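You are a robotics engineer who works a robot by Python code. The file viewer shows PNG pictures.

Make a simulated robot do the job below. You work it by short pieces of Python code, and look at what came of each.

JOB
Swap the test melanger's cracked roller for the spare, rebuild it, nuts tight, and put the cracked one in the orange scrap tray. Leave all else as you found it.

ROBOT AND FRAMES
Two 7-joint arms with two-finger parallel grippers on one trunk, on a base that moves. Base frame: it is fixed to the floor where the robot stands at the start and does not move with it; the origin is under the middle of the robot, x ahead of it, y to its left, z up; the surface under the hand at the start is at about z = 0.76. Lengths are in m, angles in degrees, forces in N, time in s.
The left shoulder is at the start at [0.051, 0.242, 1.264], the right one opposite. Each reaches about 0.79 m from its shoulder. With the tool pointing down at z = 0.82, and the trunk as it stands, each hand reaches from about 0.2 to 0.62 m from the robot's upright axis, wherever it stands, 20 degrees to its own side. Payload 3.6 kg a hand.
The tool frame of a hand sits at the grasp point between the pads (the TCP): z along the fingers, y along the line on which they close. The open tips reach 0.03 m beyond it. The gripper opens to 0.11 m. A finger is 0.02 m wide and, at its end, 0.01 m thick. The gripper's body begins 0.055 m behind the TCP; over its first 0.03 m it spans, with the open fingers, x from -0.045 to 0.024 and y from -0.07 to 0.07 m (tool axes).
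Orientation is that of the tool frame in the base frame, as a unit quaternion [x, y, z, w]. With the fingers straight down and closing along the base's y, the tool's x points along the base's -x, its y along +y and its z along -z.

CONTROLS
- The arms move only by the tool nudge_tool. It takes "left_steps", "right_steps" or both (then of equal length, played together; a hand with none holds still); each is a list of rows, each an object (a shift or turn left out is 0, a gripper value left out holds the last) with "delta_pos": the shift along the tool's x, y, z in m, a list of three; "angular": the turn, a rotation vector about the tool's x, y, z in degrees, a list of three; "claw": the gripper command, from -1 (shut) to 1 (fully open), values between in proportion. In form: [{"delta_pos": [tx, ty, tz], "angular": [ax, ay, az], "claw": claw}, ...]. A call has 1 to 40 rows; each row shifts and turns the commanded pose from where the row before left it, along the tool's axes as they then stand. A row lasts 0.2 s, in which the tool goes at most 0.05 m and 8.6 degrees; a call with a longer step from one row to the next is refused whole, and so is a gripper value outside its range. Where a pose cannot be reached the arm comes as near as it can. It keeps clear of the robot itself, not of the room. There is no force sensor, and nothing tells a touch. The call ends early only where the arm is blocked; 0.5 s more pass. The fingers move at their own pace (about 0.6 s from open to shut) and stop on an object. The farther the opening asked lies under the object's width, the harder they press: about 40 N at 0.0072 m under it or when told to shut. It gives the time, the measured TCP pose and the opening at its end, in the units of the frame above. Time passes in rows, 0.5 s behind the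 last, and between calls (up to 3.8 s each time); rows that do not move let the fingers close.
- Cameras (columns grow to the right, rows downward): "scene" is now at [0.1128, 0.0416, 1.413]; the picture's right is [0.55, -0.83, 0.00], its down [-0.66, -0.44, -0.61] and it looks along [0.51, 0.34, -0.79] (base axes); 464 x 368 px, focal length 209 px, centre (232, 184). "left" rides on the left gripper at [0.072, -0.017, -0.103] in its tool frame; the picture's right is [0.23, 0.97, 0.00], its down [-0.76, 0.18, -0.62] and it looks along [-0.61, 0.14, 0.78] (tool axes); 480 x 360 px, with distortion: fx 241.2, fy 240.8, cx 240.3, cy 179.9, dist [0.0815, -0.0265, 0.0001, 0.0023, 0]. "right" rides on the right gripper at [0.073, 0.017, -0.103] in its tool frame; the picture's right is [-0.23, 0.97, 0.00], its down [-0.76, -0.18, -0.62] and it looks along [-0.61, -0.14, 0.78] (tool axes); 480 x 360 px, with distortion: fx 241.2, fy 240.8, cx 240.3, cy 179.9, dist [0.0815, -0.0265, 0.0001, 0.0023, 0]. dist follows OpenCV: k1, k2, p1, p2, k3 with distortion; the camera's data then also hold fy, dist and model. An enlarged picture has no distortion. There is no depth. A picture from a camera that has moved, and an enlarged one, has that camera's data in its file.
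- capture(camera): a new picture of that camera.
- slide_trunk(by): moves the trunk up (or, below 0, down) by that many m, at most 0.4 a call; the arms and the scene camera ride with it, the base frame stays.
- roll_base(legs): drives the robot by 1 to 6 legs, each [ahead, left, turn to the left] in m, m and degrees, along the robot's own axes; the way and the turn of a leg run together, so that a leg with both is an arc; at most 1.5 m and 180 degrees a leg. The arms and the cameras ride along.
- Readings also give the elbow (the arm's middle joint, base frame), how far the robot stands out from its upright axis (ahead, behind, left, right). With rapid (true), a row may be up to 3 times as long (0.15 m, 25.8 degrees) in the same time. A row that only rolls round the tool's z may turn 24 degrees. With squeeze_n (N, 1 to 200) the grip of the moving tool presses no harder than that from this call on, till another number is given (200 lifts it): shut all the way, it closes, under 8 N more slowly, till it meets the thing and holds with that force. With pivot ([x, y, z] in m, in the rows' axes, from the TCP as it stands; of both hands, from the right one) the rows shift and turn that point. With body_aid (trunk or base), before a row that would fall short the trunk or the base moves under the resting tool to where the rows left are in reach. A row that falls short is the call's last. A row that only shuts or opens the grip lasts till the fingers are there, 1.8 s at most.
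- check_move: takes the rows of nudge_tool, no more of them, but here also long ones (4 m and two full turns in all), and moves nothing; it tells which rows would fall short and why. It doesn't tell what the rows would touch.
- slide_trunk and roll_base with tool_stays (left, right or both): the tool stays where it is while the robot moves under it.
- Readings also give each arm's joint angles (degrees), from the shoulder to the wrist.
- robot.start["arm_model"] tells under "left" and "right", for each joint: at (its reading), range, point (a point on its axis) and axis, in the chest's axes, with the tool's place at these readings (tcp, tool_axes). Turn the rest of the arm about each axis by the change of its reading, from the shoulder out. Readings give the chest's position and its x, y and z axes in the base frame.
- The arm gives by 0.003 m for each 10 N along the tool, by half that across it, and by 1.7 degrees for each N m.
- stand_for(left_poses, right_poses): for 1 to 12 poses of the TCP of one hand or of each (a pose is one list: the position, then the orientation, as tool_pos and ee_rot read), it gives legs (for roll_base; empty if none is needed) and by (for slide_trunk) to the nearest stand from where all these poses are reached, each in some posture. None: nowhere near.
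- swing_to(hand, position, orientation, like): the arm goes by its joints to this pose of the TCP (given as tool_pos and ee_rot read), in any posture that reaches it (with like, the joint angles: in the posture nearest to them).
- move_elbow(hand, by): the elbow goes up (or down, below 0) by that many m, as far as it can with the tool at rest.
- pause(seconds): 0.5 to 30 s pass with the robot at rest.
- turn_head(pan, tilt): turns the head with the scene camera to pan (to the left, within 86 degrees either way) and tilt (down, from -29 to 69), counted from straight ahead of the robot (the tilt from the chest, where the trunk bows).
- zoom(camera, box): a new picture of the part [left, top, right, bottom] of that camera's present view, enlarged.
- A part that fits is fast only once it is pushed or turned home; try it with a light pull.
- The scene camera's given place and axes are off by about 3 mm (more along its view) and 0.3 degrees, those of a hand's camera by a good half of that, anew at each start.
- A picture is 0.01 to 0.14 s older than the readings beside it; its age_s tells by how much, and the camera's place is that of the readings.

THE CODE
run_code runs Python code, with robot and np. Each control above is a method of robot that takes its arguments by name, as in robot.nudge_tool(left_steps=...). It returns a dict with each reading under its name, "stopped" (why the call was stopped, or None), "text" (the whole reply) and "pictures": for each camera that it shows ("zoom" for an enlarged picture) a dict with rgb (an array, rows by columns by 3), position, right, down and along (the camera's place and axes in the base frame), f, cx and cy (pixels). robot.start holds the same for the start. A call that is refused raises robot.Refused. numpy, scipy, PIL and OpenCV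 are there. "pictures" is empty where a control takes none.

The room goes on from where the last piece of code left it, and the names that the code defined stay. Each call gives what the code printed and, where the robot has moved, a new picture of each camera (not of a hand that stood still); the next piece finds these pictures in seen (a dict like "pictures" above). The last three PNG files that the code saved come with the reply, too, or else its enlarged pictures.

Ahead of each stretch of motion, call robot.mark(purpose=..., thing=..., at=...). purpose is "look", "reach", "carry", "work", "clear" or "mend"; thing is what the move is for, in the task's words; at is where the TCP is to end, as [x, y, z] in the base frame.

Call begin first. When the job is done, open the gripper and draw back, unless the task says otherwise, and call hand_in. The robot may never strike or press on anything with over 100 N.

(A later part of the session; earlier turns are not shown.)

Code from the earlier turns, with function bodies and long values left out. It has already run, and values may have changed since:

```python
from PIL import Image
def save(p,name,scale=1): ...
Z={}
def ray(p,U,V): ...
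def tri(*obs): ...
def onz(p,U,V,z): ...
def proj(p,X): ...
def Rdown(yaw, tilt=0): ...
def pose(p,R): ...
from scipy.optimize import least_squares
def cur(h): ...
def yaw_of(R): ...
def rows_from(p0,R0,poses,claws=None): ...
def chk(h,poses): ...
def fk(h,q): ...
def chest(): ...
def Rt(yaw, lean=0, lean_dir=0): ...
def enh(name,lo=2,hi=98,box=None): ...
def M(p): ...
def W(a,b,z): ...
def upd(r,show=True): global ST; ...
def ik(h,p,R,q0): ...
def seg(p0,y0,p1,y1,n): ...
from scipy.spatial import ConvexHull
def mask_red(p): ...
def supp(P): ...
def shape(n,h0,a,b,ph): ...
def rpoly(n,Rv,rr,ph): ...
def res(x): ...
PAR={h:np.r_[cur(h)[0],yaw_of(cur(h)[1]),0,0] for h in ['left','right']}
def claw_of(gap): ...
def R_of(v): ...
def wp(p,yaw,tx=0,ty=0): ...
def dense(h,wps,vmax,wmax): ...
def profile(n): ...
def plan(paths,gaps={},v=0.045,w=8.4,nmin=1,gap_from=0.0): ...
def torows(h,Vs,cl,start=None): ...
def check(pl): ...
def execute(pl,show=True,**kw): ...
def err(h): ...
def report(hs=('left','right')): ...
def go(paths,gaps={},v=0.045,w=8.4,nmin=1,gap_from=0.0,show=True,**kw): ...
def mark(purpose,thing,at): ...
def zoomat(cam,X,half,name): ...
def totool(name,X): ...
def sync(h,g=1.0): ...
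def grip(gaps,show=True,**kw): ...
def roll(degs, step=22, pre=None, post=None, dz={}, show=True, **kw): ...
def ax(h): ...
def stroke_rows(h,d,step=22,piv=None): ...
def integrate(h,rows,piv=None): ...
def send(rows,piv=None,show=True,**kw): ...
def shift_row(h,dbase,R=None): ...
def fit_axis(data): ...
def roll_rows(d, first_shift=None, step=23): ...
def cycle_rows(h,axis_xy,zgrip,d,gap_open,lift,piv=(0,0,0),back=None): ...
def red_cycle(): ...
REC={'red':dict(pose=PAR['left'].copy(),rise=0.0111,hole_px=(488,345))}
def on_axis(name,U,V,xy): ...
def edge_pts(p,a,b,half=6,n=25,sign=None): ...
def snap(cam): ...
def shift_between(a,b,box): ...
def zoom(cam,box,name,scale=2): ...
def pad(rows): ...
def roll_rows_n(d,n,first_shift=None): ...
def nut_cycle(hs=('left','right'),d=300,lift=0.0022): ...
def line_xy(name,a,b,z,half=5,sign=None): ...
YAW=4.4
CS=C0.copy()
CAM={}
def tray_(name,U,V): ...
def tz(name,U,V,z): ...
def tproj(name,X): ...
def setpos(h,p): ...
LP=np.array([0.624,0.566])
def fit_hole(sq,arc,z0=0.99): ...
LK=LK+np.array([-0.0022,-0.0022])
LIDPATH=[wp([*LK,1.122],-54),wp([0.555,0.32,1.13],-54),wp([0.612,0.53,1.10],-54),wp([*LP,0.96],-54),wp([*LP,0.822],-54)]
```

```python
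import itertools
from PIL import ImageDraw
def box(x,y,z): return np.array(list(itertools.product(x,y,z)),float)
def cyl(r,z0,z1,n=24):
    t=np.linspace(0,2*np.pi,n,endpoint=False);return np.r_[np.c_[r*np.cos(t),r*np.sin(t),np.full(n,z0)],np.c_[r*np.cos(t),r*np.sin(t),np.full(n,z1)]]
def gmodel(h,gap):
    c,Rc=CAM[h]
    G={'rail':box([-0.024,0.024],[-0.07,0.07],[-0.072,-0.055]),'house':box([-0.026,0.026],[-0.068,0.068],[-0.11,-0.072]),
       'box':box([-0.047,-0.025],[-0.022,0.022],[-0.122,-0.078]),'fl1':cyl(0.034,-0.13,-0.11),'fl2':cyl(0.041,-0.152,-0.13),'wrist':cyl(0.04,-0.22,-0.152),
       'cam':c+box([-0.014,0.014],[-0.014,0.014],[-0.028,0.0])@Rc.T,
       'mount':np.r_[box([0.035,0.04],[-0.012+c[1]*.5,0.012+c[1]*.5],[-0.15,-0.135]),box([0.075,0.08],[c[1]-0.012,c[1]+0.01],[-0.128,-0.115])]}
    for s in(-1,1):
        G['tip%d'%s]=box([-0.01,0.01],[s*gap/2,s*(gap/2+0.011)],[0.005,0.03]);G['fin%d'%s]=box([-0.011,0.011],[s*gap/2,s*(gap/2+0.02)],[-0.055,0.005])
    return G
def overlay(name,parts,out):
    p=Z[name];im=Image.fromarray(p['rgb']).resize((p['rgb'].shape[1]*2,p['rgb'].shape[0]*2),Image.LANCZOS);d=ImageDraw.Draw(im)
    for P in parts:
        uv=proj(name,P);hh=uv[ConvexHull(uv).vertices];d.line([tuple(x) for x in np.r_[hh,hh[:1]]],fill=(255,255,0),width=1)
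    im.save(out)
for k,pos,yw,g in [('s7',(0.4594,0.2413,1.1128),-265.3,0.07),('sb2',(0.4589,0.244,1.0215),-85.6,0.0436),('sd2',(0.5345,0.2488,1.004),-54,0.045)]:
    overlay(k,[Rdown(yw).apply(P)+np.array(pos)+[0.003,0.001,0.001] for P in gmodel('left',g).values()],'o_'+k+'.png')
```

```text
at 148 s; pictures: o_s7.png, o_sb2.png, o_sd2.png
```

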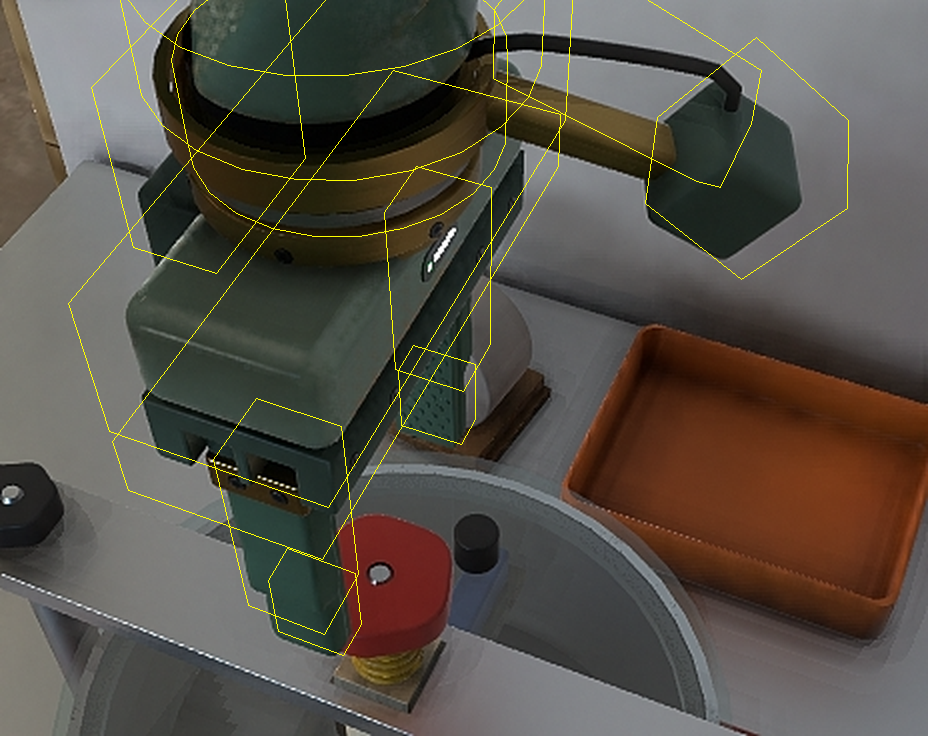

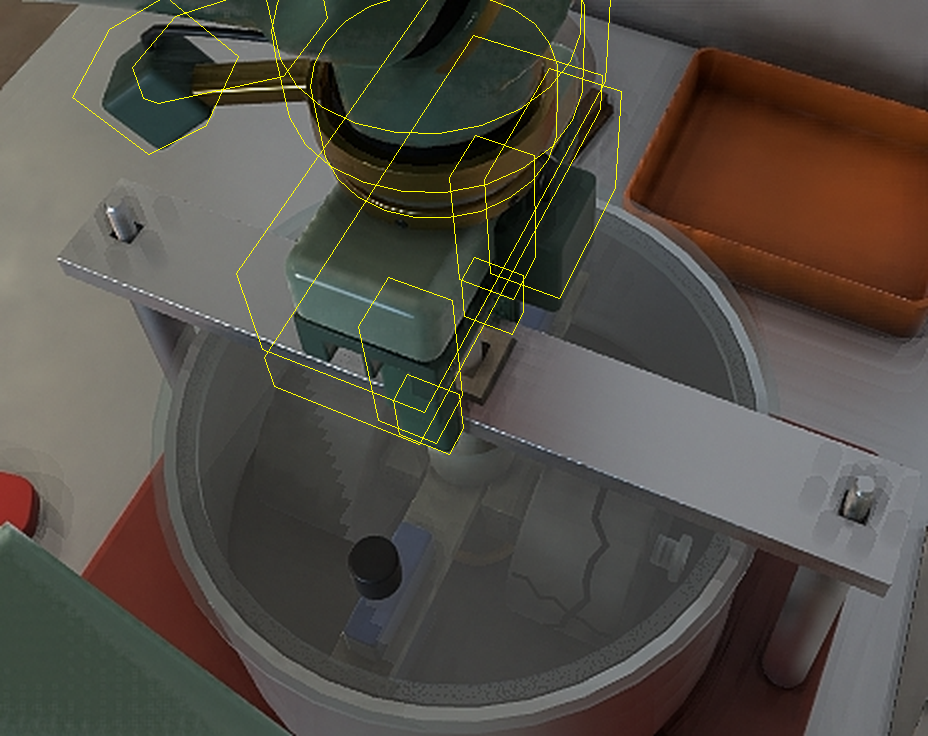

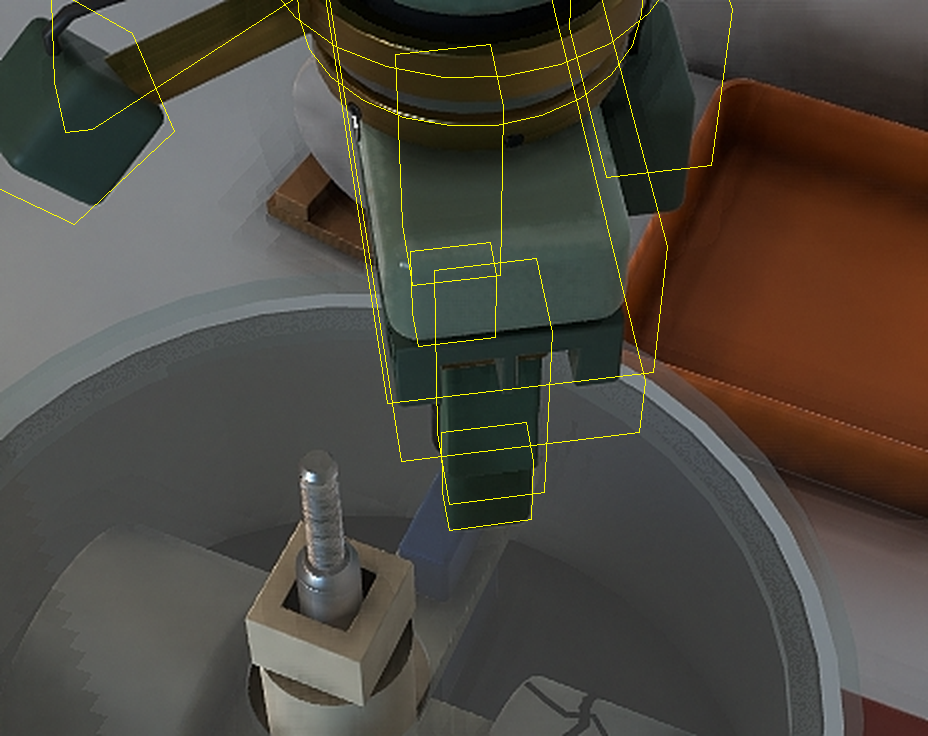

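```python
def tl(a): return a*np.cos(np.radians(YAW)),a*np.sin(np.radians(YAW))
def tm(a): return -a*np.sin(np.radians(YAW)),a*np.cos(np.radians(YAW))
sync('left',0.8)
CG=W(0,-0.0075,1.0235)
mark('reach','roller carrier',CG)
r=go({'left':[wp([0.625,0.567,0.88],-54),wp([0.60,0.53,1.03],-72),wp([0.56,0.47,1.10],-85.6)],
      'right':[wp([0.425,-0.05,1.06],-10),wp([0.455,0.08,1.125],-55,*tl(10)),wp(CG+[0,-0.004,0.065],-85.6,*tl(18))]},gaps={'left':0.11,'right':0.056},gap_from=0.3)
zoom('right',[140,50,340,200],'c0')
zoomat('scene',[*CS,1.01],45,'sc2')
```

```text
t 151.7 left pos [0.5606 0.4694 1.1016] cmd [  0.56   0.47   1.1  -85.6    0.     0.  ] err mm [ 0.6 -0.6  1.6] deg [ 0.4 -0.1 -0.1] gap 0.1102 q [54.0, 81.8, -40.5, 113.6, 132.2, -125.0, -6.8]
t 151.7 right pos [0.4609 0.2298 1.0871] cmd [  0.46     0.2317   1.0885 -85.6     17.9469   1.3809] err mm [ 0.9 -1.9 -1.4] deg [0.2 0.2 0.1] gap 0.056 q [100.3, -10.3, -93.8, 93.7, -108.2, 79.1, -19.1]
at 152 s; pictures: scene, right, left, c0.png, sc2.png
```

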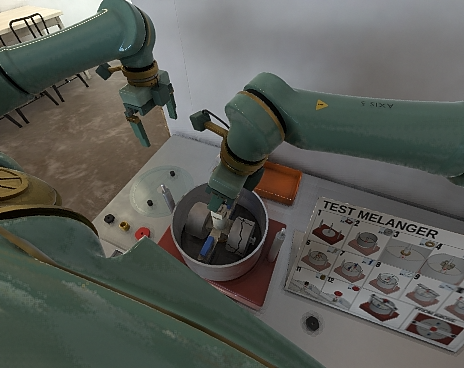

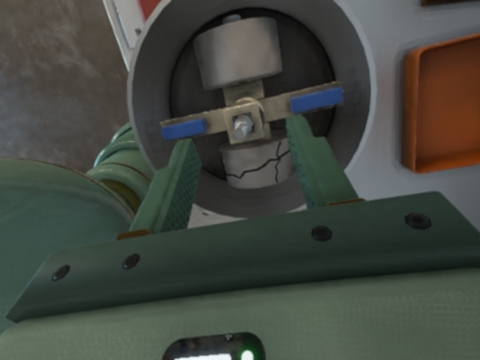

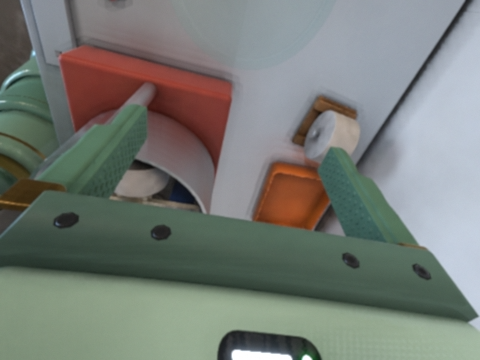

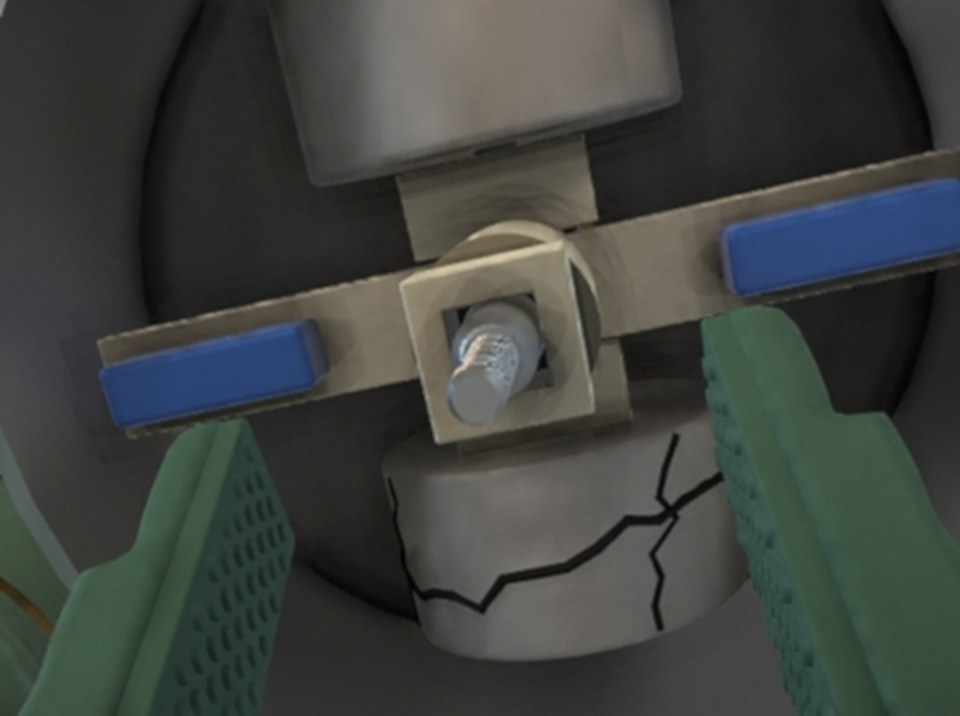

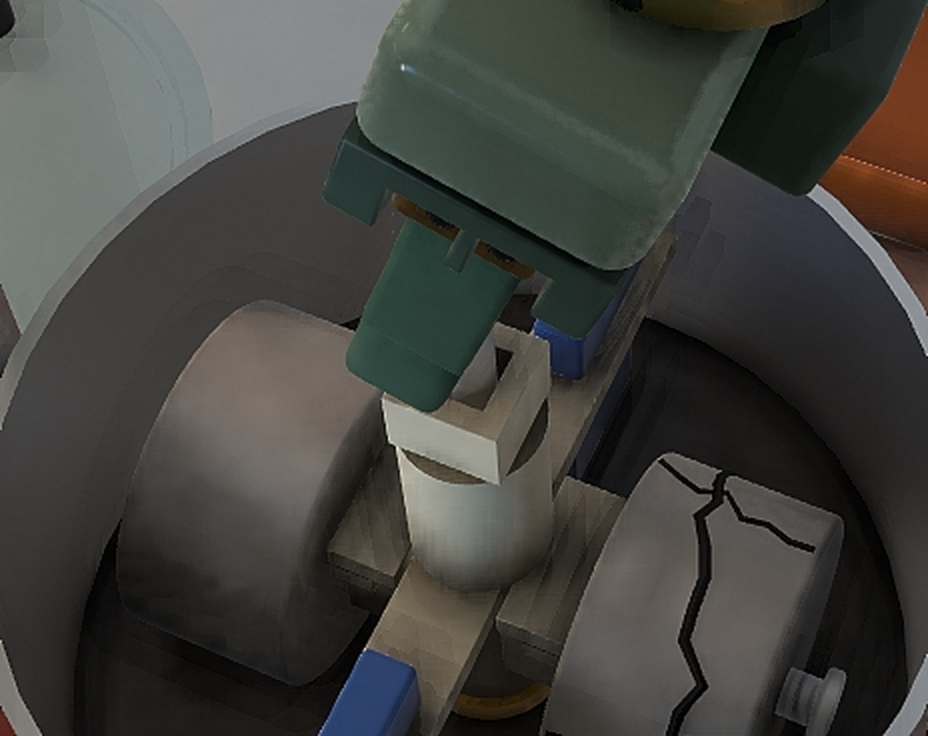

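```python
def rel(name,U,V,z,tcp=None):
    # intersect the pixel's ray (averaged camera mounting) with a base-frame height z; tcp: assumed TCP position
    c,d=tray_(name,U,V);p,R=Z[name]['tool'];p=p if tcp is None else np.array(tcp);o=p+R.apply(c);d=R.apply(d);return (o+d*(z-o[2])/d[2]).round(4)
P=[rel('c0',*uv,1.005) for uv in [(401,285),(564,241),(594,412),(436,444)]];print([M(p) for p in P],M(np.mean(P,0)))
print('stud',M(rel('c0',475,396,1.0565)))
for a,b in [((110,340),(400,272)),((610,222),(940,153))]:
    Q=np.array([M(rel('c0',*p,0.936)) for p in edge_pts('c0',a,b,4)]);print(np.degrees(np.polyfit(Q[:,0],Q[:,1],1)[0]).round(2),Q[[0,-1]])
print('arm ends',M(rel('c0',98,341,0.936)),M(rel('c0',130,436,0.936)))
print('tabs',[M(rel('c0',*uv,0.931)) for uv in [(397,178),(583,135),(631,418),(461,455)]])
```

```text
[array([-0.0145,  0.0132,  1.005 ]), array([0.0136, 0.0143, 1.005 ]), array([ 0.0134, -0.0146,  1.005 ]), array([-0.015 , -0.0146,  1.005 ])] [-0.0006 -0.0004  1.005 ]
stud [-0.0003  0.0004  1.0565]
-0.19 [[-0.0955  0.0125  0.936 ]
 [-0.025   0.0123  0.936 ]]
0.06 [[0.023  0.0123 0.936 ]
 [0.0931 0.0123 0.936 ]]
arm ends [-0.0986  0.0119  0.936 ] [-0.0982 -0.0111  0.936 ]
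tabs [array([-0.0216,  0.0317,  0.931 ]), array([0.0205, 0.0314, 0.931 ]), array([ 0.0201, -0.0318,  0.931 ]), array([-0.0214, -0.0326,  0.931 ])]
at 152 s; pictures: none, as the robot has not moved
```

```python
sync('right',0.9)
CG=W(-0.0005,-0.008,1.0245)
r=go({'right':[wp(CG+[0,-0.001,0.025],-85.6,*tl(18)),wp(CG,-85.6,*tl(18))]},v=0.022)
zoom('right',[170,90,310,195],'c1');zoomat('scene',[*CS,1.0],30,'sc3')
print(tproj('c1',cur('right')[1].inv().apply(np.r_[CS,1.005]-CG)))
```

```text
t 153.1 right pos [0.4586 0.2343 1.0258] cmd [  0.4595   0.2352   1.0245 -85.6     17.9469   1.3809] err mm [-0.9 -0.9  1.3] deg [0.1 0.2 0.2] gap 0.056 q [93.9, -12.0, -99.9, 91.9, -112.9, 73.3, -16.5]
[490.6 383.3]
at 153 s; pictures: scene, right, c1.png, sc3.png
```

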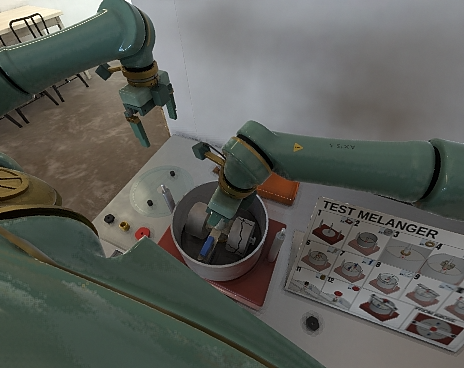

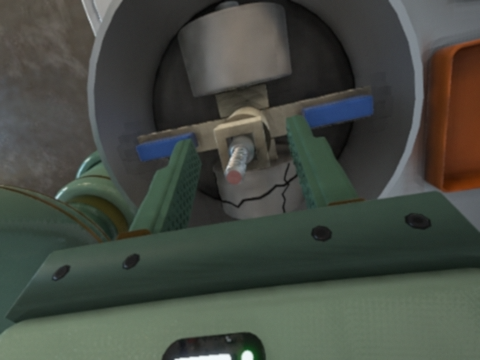

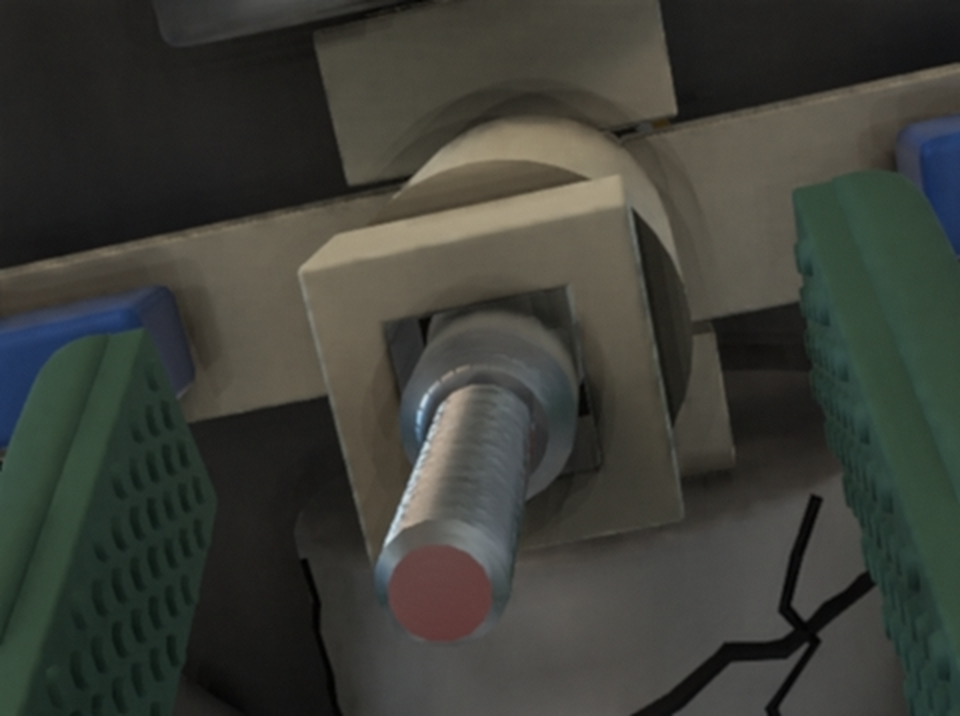

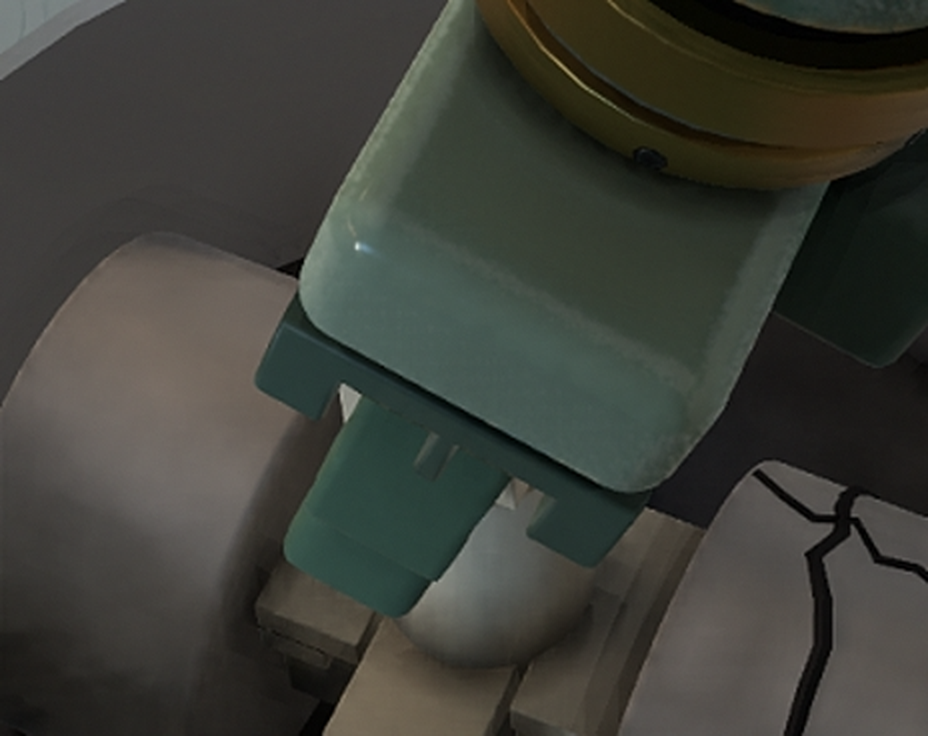

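```python
CG=CG+[0,0,-0.0015]
r=go({'right':[wp(CG,-85.6,*tl(18))]},gaps={'right':0.04})
grip({'right':0})
zoom('right',[170,90,310,195],'c2');Z['cfull2']=snap('right');zoom('right',[110,10,390,220],'c2w')
REC['car']=dict(pose=PAR['right'].copy(),actual=cur('right')[0].copy())
mark('carry','roller carrier with scrapers',[0.46,-0.11,1.19])
r=go({'right':[wp(CG+[0,0,0.012],-85.6,*tl(18))]},v=0.005)
zoom('right',[110,10,390,220],'c3w');zoomat('scene',W(-0.03,-0.02,0.93),45,'sc4')
```

```text
t 153.8 right pos [0.4589 0.2345 1.0231] cmd [  0.4595   0.2352   1.023  -85.6     17.9469   1.3809] err mm [-0.6 -0.7  0.1] deg [ 0.1  0.1 -0.3] gap 0.0402 q [93.7, -12.1, -100.1, 91.9, -113.2, 73.2, -15.8]
t 154.4 right pos [0.4573 0.2339 1.0241] cmd [  0.4595   0.2352   1.023  -85.6     17.9469   1.3809] err mm [-2.2 -1.3  1.1] deg [ 0.2 -0.1 -0.3] gap 0.0276 q [93.7, -12.0, -100.1, 92.0, -113.4, 73.2, -15.7]
t 155.5 right pos [0.4594 0.2345 1.0356] cmd [  0.4595   0.2352   1.035  -85.6     17.9469   1.3809] err mm [-0.1 -0.7  0.6] deg [-0.   0.2 -0.3] gap 0.0276 q [95.1, -11.9, -98.9, 92.2, -112.2, 74.3, -16.2]
at 156 s; pictures: scene, right, c2w.png, c3w.png, sc4.png
```

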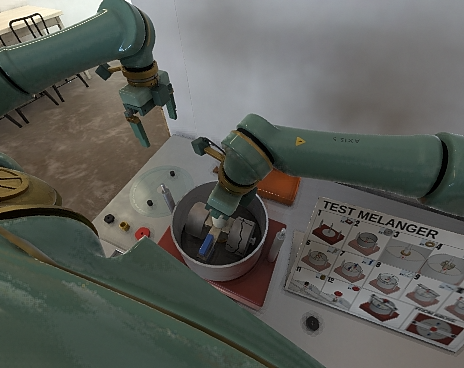

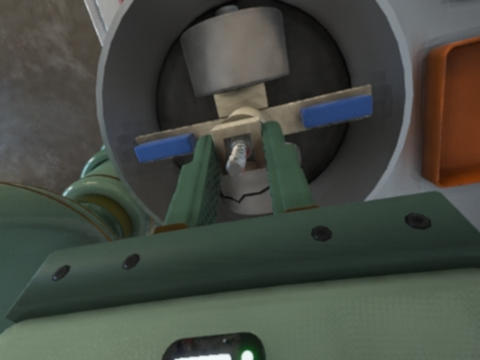

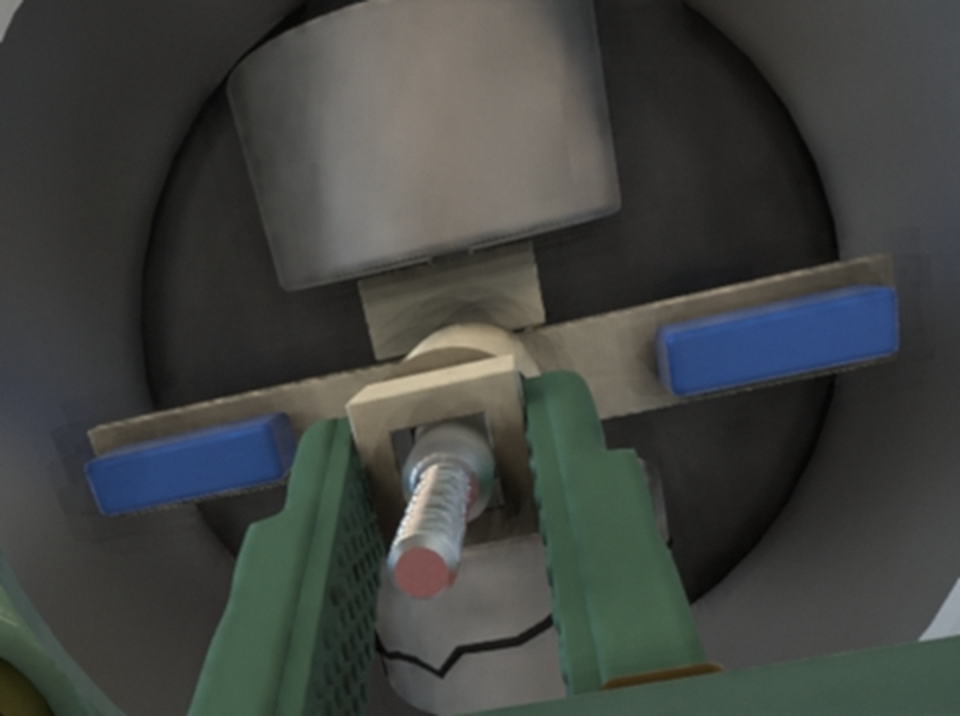

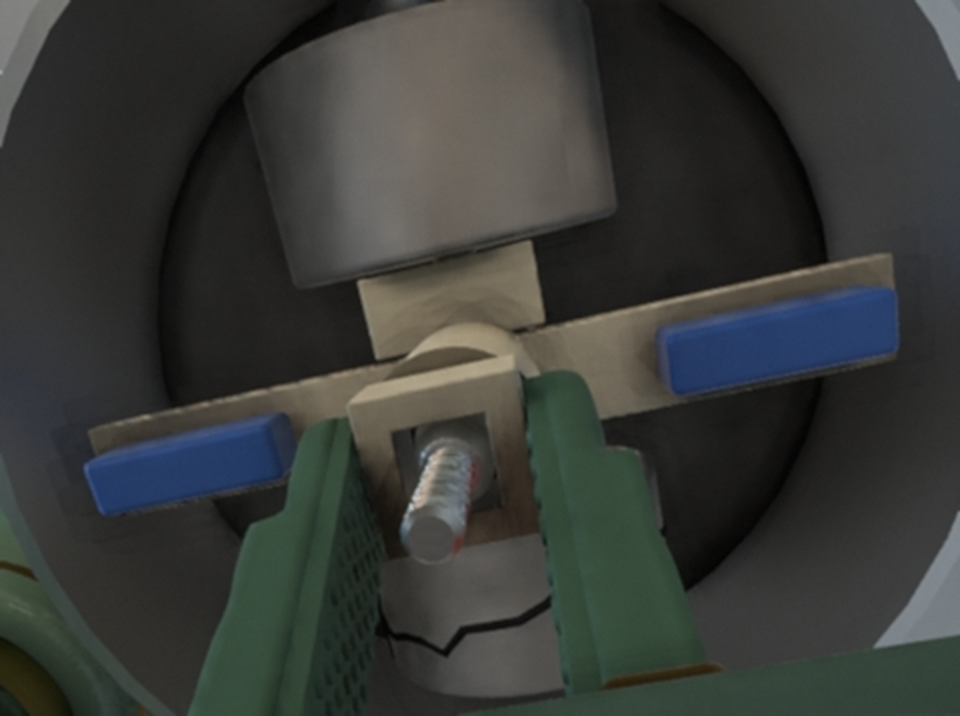

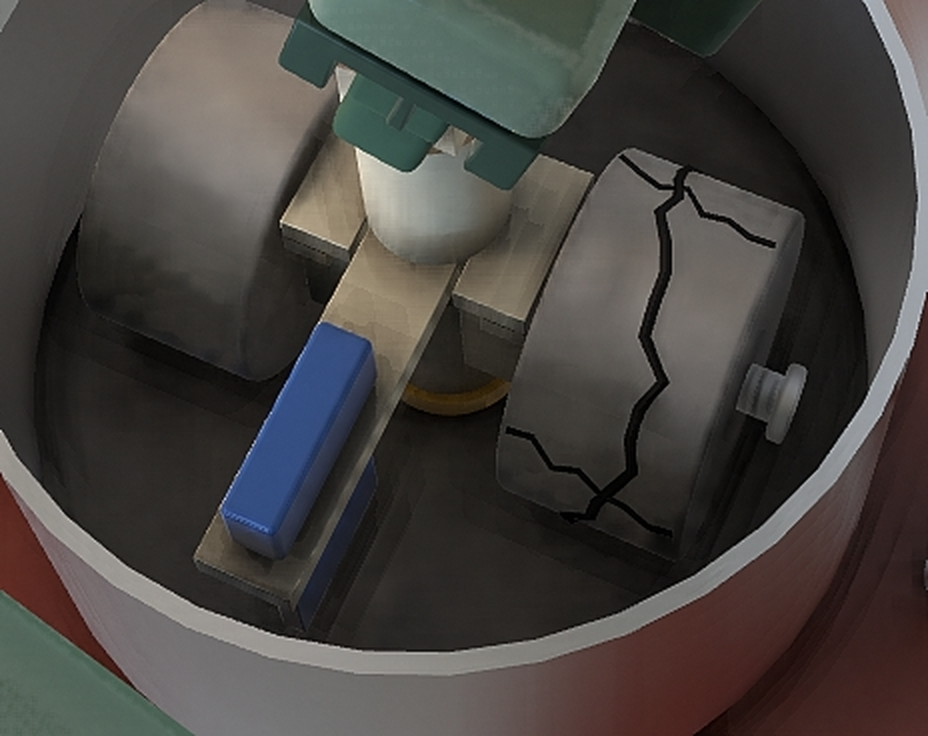

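```python
r=go({'right':[wp(CG+[0,0,0.05],-85.6,*tl(18))]},v=0.012)
zoom('right',[110,10,390,220],'c4w');zoom('right',[200,105,280,165],'c4');zoomat('scene',W(-0.03,-0.02,0.94),45,'sc5')
```

```text
t 156.9 right pos [0.459  0.2363 1.0735] cmd [  0.4595   0.2352   1.073  -85.6     17.9469   1.3809] err mm [-0.5  1.1  0.5] deg [-0.   0.2 -0.3] gap 0.0276 q [99.1, -11.8, -95.4, 92.5, -109.1, 77.5, -17.8]
at 157 s; pictures: scene, right, c4w.png, c4.png, sc5.png
```

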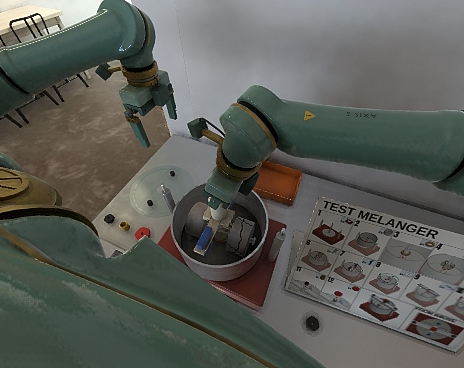

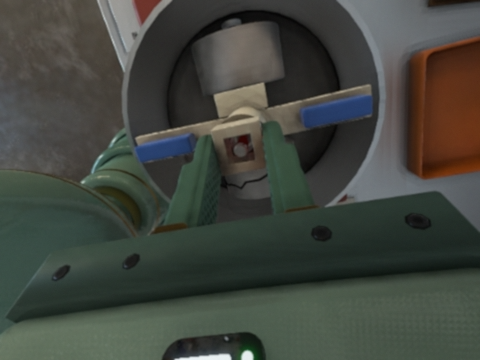

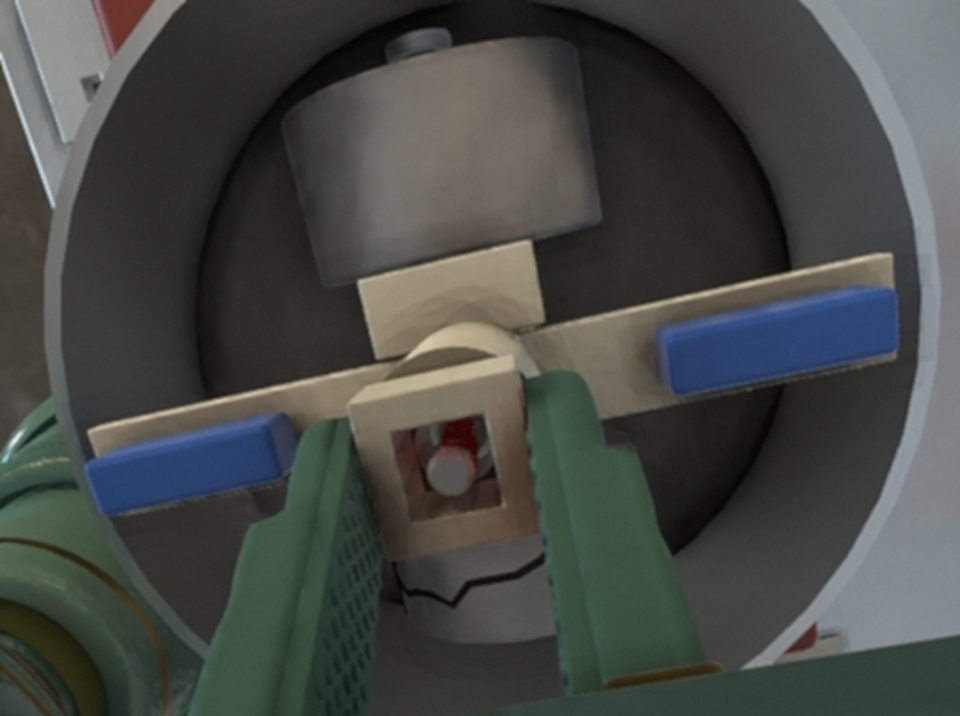

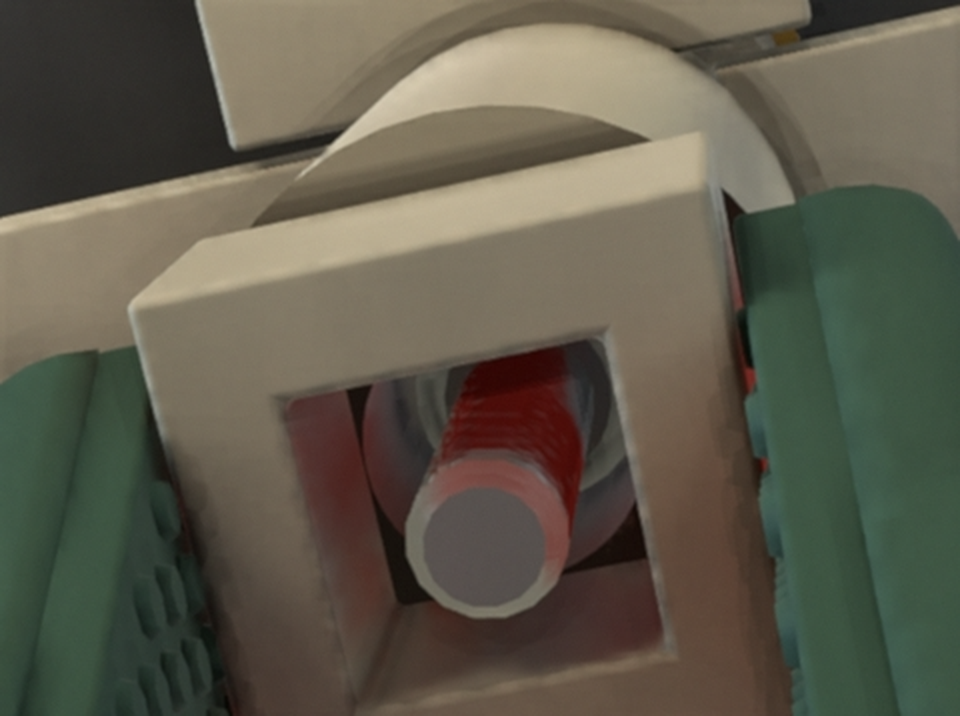

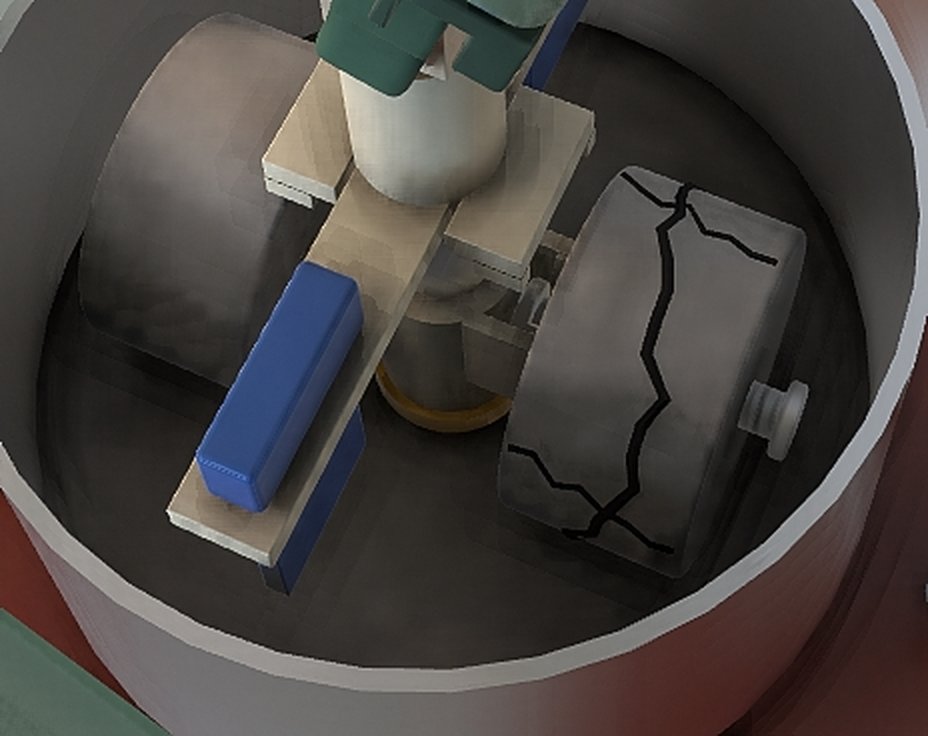

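```python
r=go({'right':[wp(CG+[0,0,0.158],-85.6,*tl(18))]},v=0.025)
REC['car']['above']=PAR['right'].copy();REC['car']['above_actual']=cur('right')[0].copy()
zoom('right',[110,10,390,220],'c5w');zoom('right',[200,105,280,165],'c5');zoomat('scene',W(0,0,1.05),70,'sc6')
```

```text
t 158.4 right pos [0.4588 0.2362 1.1837] cmd [  0.4595   0.2352   1.181  -85.6     17.9469   1.3809] err mm [-0.7  1.   2.7] deg [-0.   0.2 -0.3] gap 0.0276 q [110.7, -11.3, -85.5, 89.6, -100.3, 87.2, -23.8]
at 158 s; pictures: scene, right, c5w.png, c5.png, sc6.png
```

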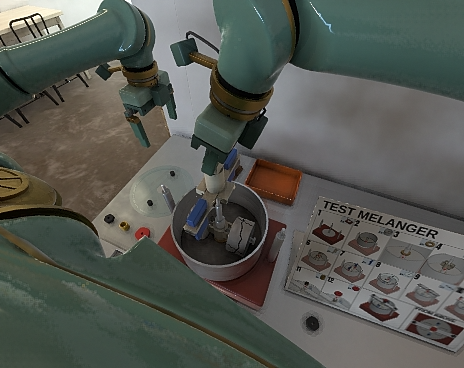

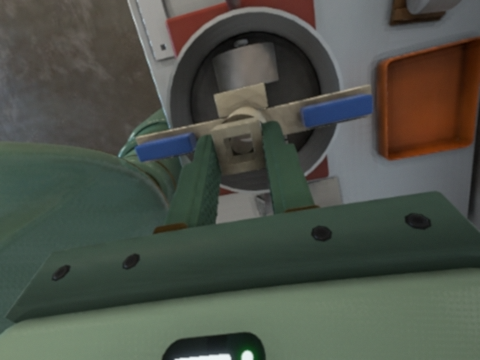

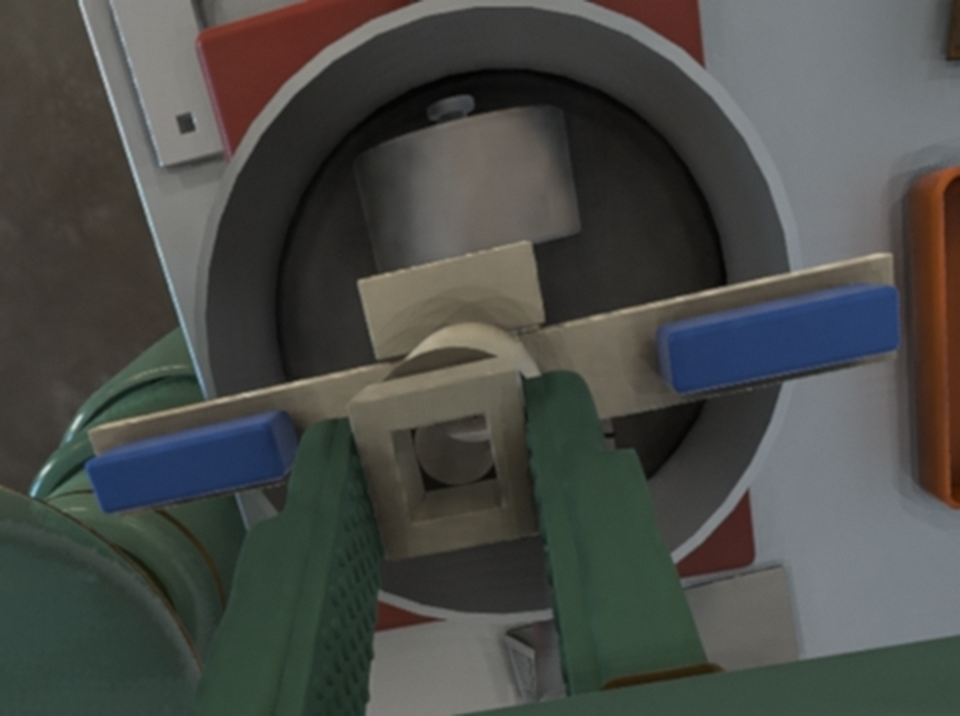

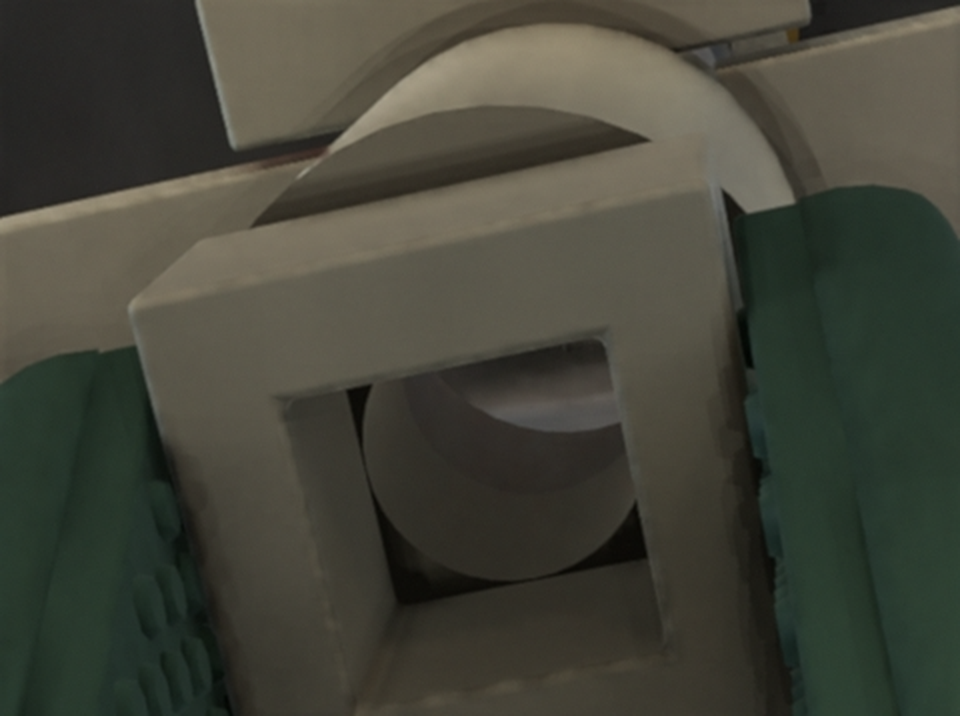

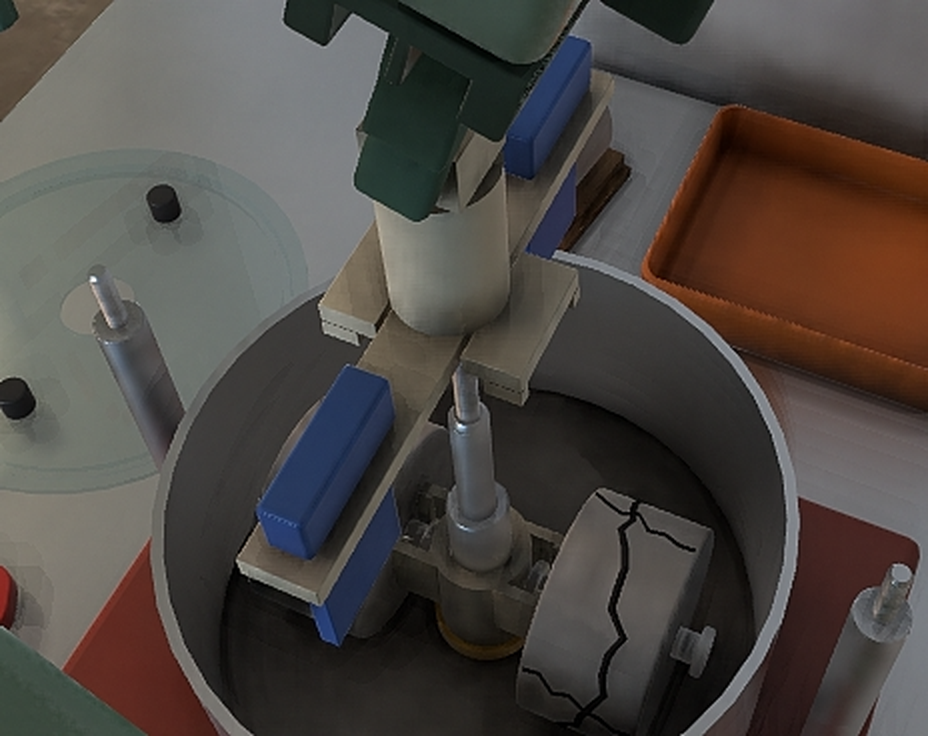

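```python
PARK=np.array([0.48,-0.10,1.185])
r=go({'right':[wp(PARK,-85.6,*tl(18))]},v=0.035)
zoomat('scene',W(0,-0.045,0.91),30,'h0')
zoomat('scene',W(0,-0.01,0.915),15,'h1')
```

```text
t 161.1 right pos [ 0.479  -0.0976  1.1865] cmd [  0.48    -0.1      1.185  -85.6     17.9469   1.3809] err mm [-1.   2.4  1.5] deg [ 0.2  0.2 -0.2] gap 0.0276 q [109.3, 50.5, -85.8, 124.6, -95.5, 97.0, -54.3]
at 161 s; pictures: scene, right, h0.png, h1.png
```

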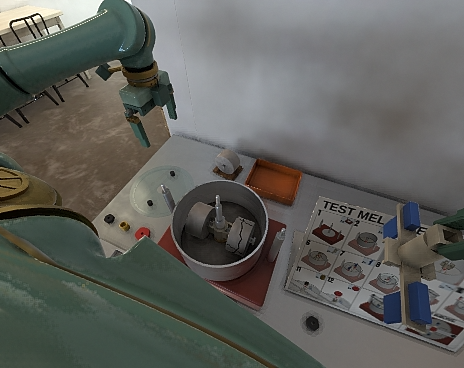

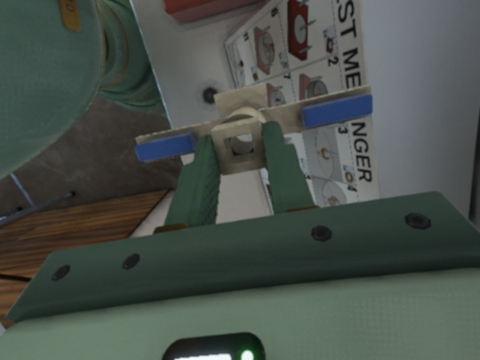

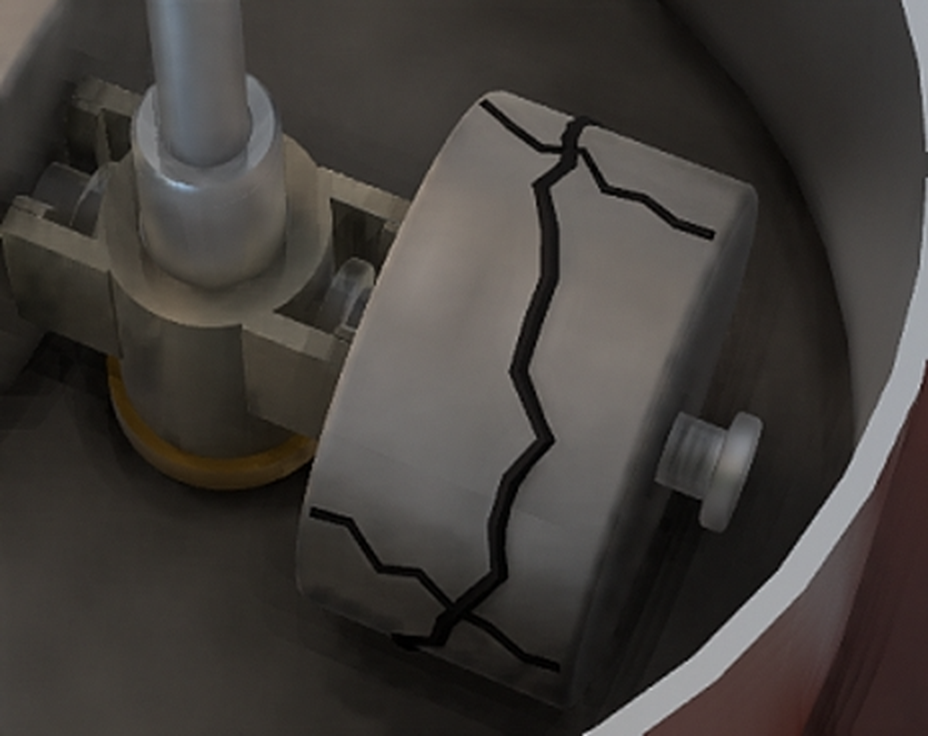

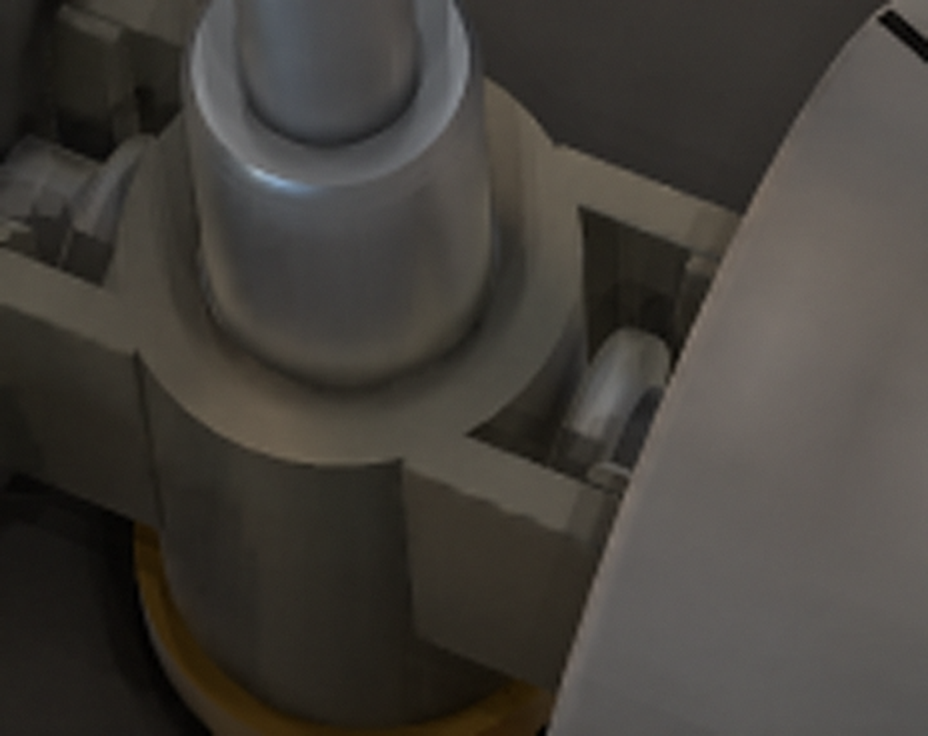

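```python
def ring(c,yaw,off,r,n=360):
    a=np.array([np.cos(np.radians(yaw)),np.sin(np.radians(yaw)),0]);b=np.array([-a[1],a[0],0]);t=np.linspace(0,2*np.pi,n,endpoint=False)
    return np.array(c)+off*a+r*(np.cos(t)[:,None]*b+np.sin(t)[:,None]*np.array([0,0,1]))
def d2ring(name,uv,P,pr=proj):
    Q=pr(name,P);A=Q;B=np.roll(Q,-1,0);e=B-A;t=np.clip(((np.array(uv)-A)*e).sum(1)/(e*e).sum(1),0,1);return np.linalg.norm(A+t[:,None]*e-uv,axis=1).min()
near={'l7':[(243,318),(300,232),(420,215),(560,240),(660,310),(690,385),(640,450),(520,477),(380,455),(280,395)],
 'r5':[(276,350),(330,290),(450,245),(620,226),(760,240),(840,280),(854,315),(760,380),(600,415),(450,422),(330,400)],
 's6':[(181,300),(195,262),(240,250),(320,285),(385,355),(403,415),(385,455),(345,463),(270,430),(205,365)]}
far={'l7':[(220,500),(260,590),(380,648),(490,661),(590,635),(640,570)],'r5':[(257,590),(330,640),(500,668),(680,640),(790,585)],'s6':[(290,170),(330,166),(400,195),(460,260),(479,320)]}
def res(x):
    r=[]
    for i,k in enumerate(near):
        c=x[:3]+x[6+3*i:9+3*i];s=Z[k]['f']*2/np.linalg.norm(c-Z[k]['position'])/1000
        r+=[d2ring(k,uv,ring(c,x[3],-x[5]/2,x[4]))/s for uv in near[k]]+[d2ring(k,uv,ring(c,x[3],x[5]/2,x[4]))/s for uv in far[k]]
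    return np.r_[r,x[6:]*1000*0.3]
s=least_squares(res,np.r_[0.76,0.39,0.812,0,0.045,0.045,np.zeros(9)],x_scale=np.r_[[.001]*3,1,[.001]*11]);print(s.x.round(4),np.abs(s.fun).mean())
SPARE=s.x[:6].copy()
for a,b in [((436,283),(526,296))]: print('head dia',np.linalg.norm(onz('l7',430,287,0.812)-onz('l7',527,297,0.812)),'neck',np.linalg.norm(onz('l7',441,328,0.812)-onz('l7',503,337,0.812)))
print('outer stub of cracked',tri(('h0',745,470),('r4',80,512)))
```

```text
[ 0.7548  0.3834  0.8169 -5.1197  0.0442  0.0457 -0.0017  0.0013  0.0002  0.0006 -0.0019  0.0009  0.0011  0.0006 -0.0011] 0.37975279715362376
head dia 0.0190002631560723 neck 0.01231462545106431
outer stub of cracked (array([0.4641, 0.1481, 0.9184]), array([0.0012, 0.0012]))
at 161 s; pictures: none, as the robot has not moved
```

```python
LEAN=-6
RG=Rt_=R_of(wp([0,0,0],-85.6,*tm(LEAN)));print(RG.apply([0,0,1]))
def grasp_at(c,up=0.022): return np.array(c)-RG.apply([0,0,up])
RC=W(0,-0.055,0.907)
G0=grasp_at(RC);print(G0)
sync('left',0.5)
mark('reach','cracked roller',G0)
r=go({'left':[wp([0.52,0.33,1.125],-85.6,*tm(LEAN/2)),wp(G0+[0.008,0.008,0.17],-85.6,*tm(LEAN)),wp(G0+[0,0,0.10],-85.6,*tm(LEAN))]},gaps={'left':0.102})
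zoom('left',[120,0,360,180],'g0')
zoom('left',[180,0,300,90],'g1')
zoomat('scene',W(0,-0.04,0.98),75,'sg0')
```

```text
[ 0.10422039  0.00801932 -0.9945219 ]
[0.4613267  0.18818567 0.92887948]
t 163.4 left pos [0.4629 0.1855 1.0294] cmd [  0.4613   0.1882   1.0289 -85.6      0.4603  -5.9823] err mm [ 1.6 -2.7  0.5] deg [-0.   0.4  0.2] gap 0.1019 q [66.6, 39.9, -72.1, 139.7, 120.4, -136.0, 64.4]
at 163 s; pictures: scene, left, g0.png, g1.png, sg0.png
```

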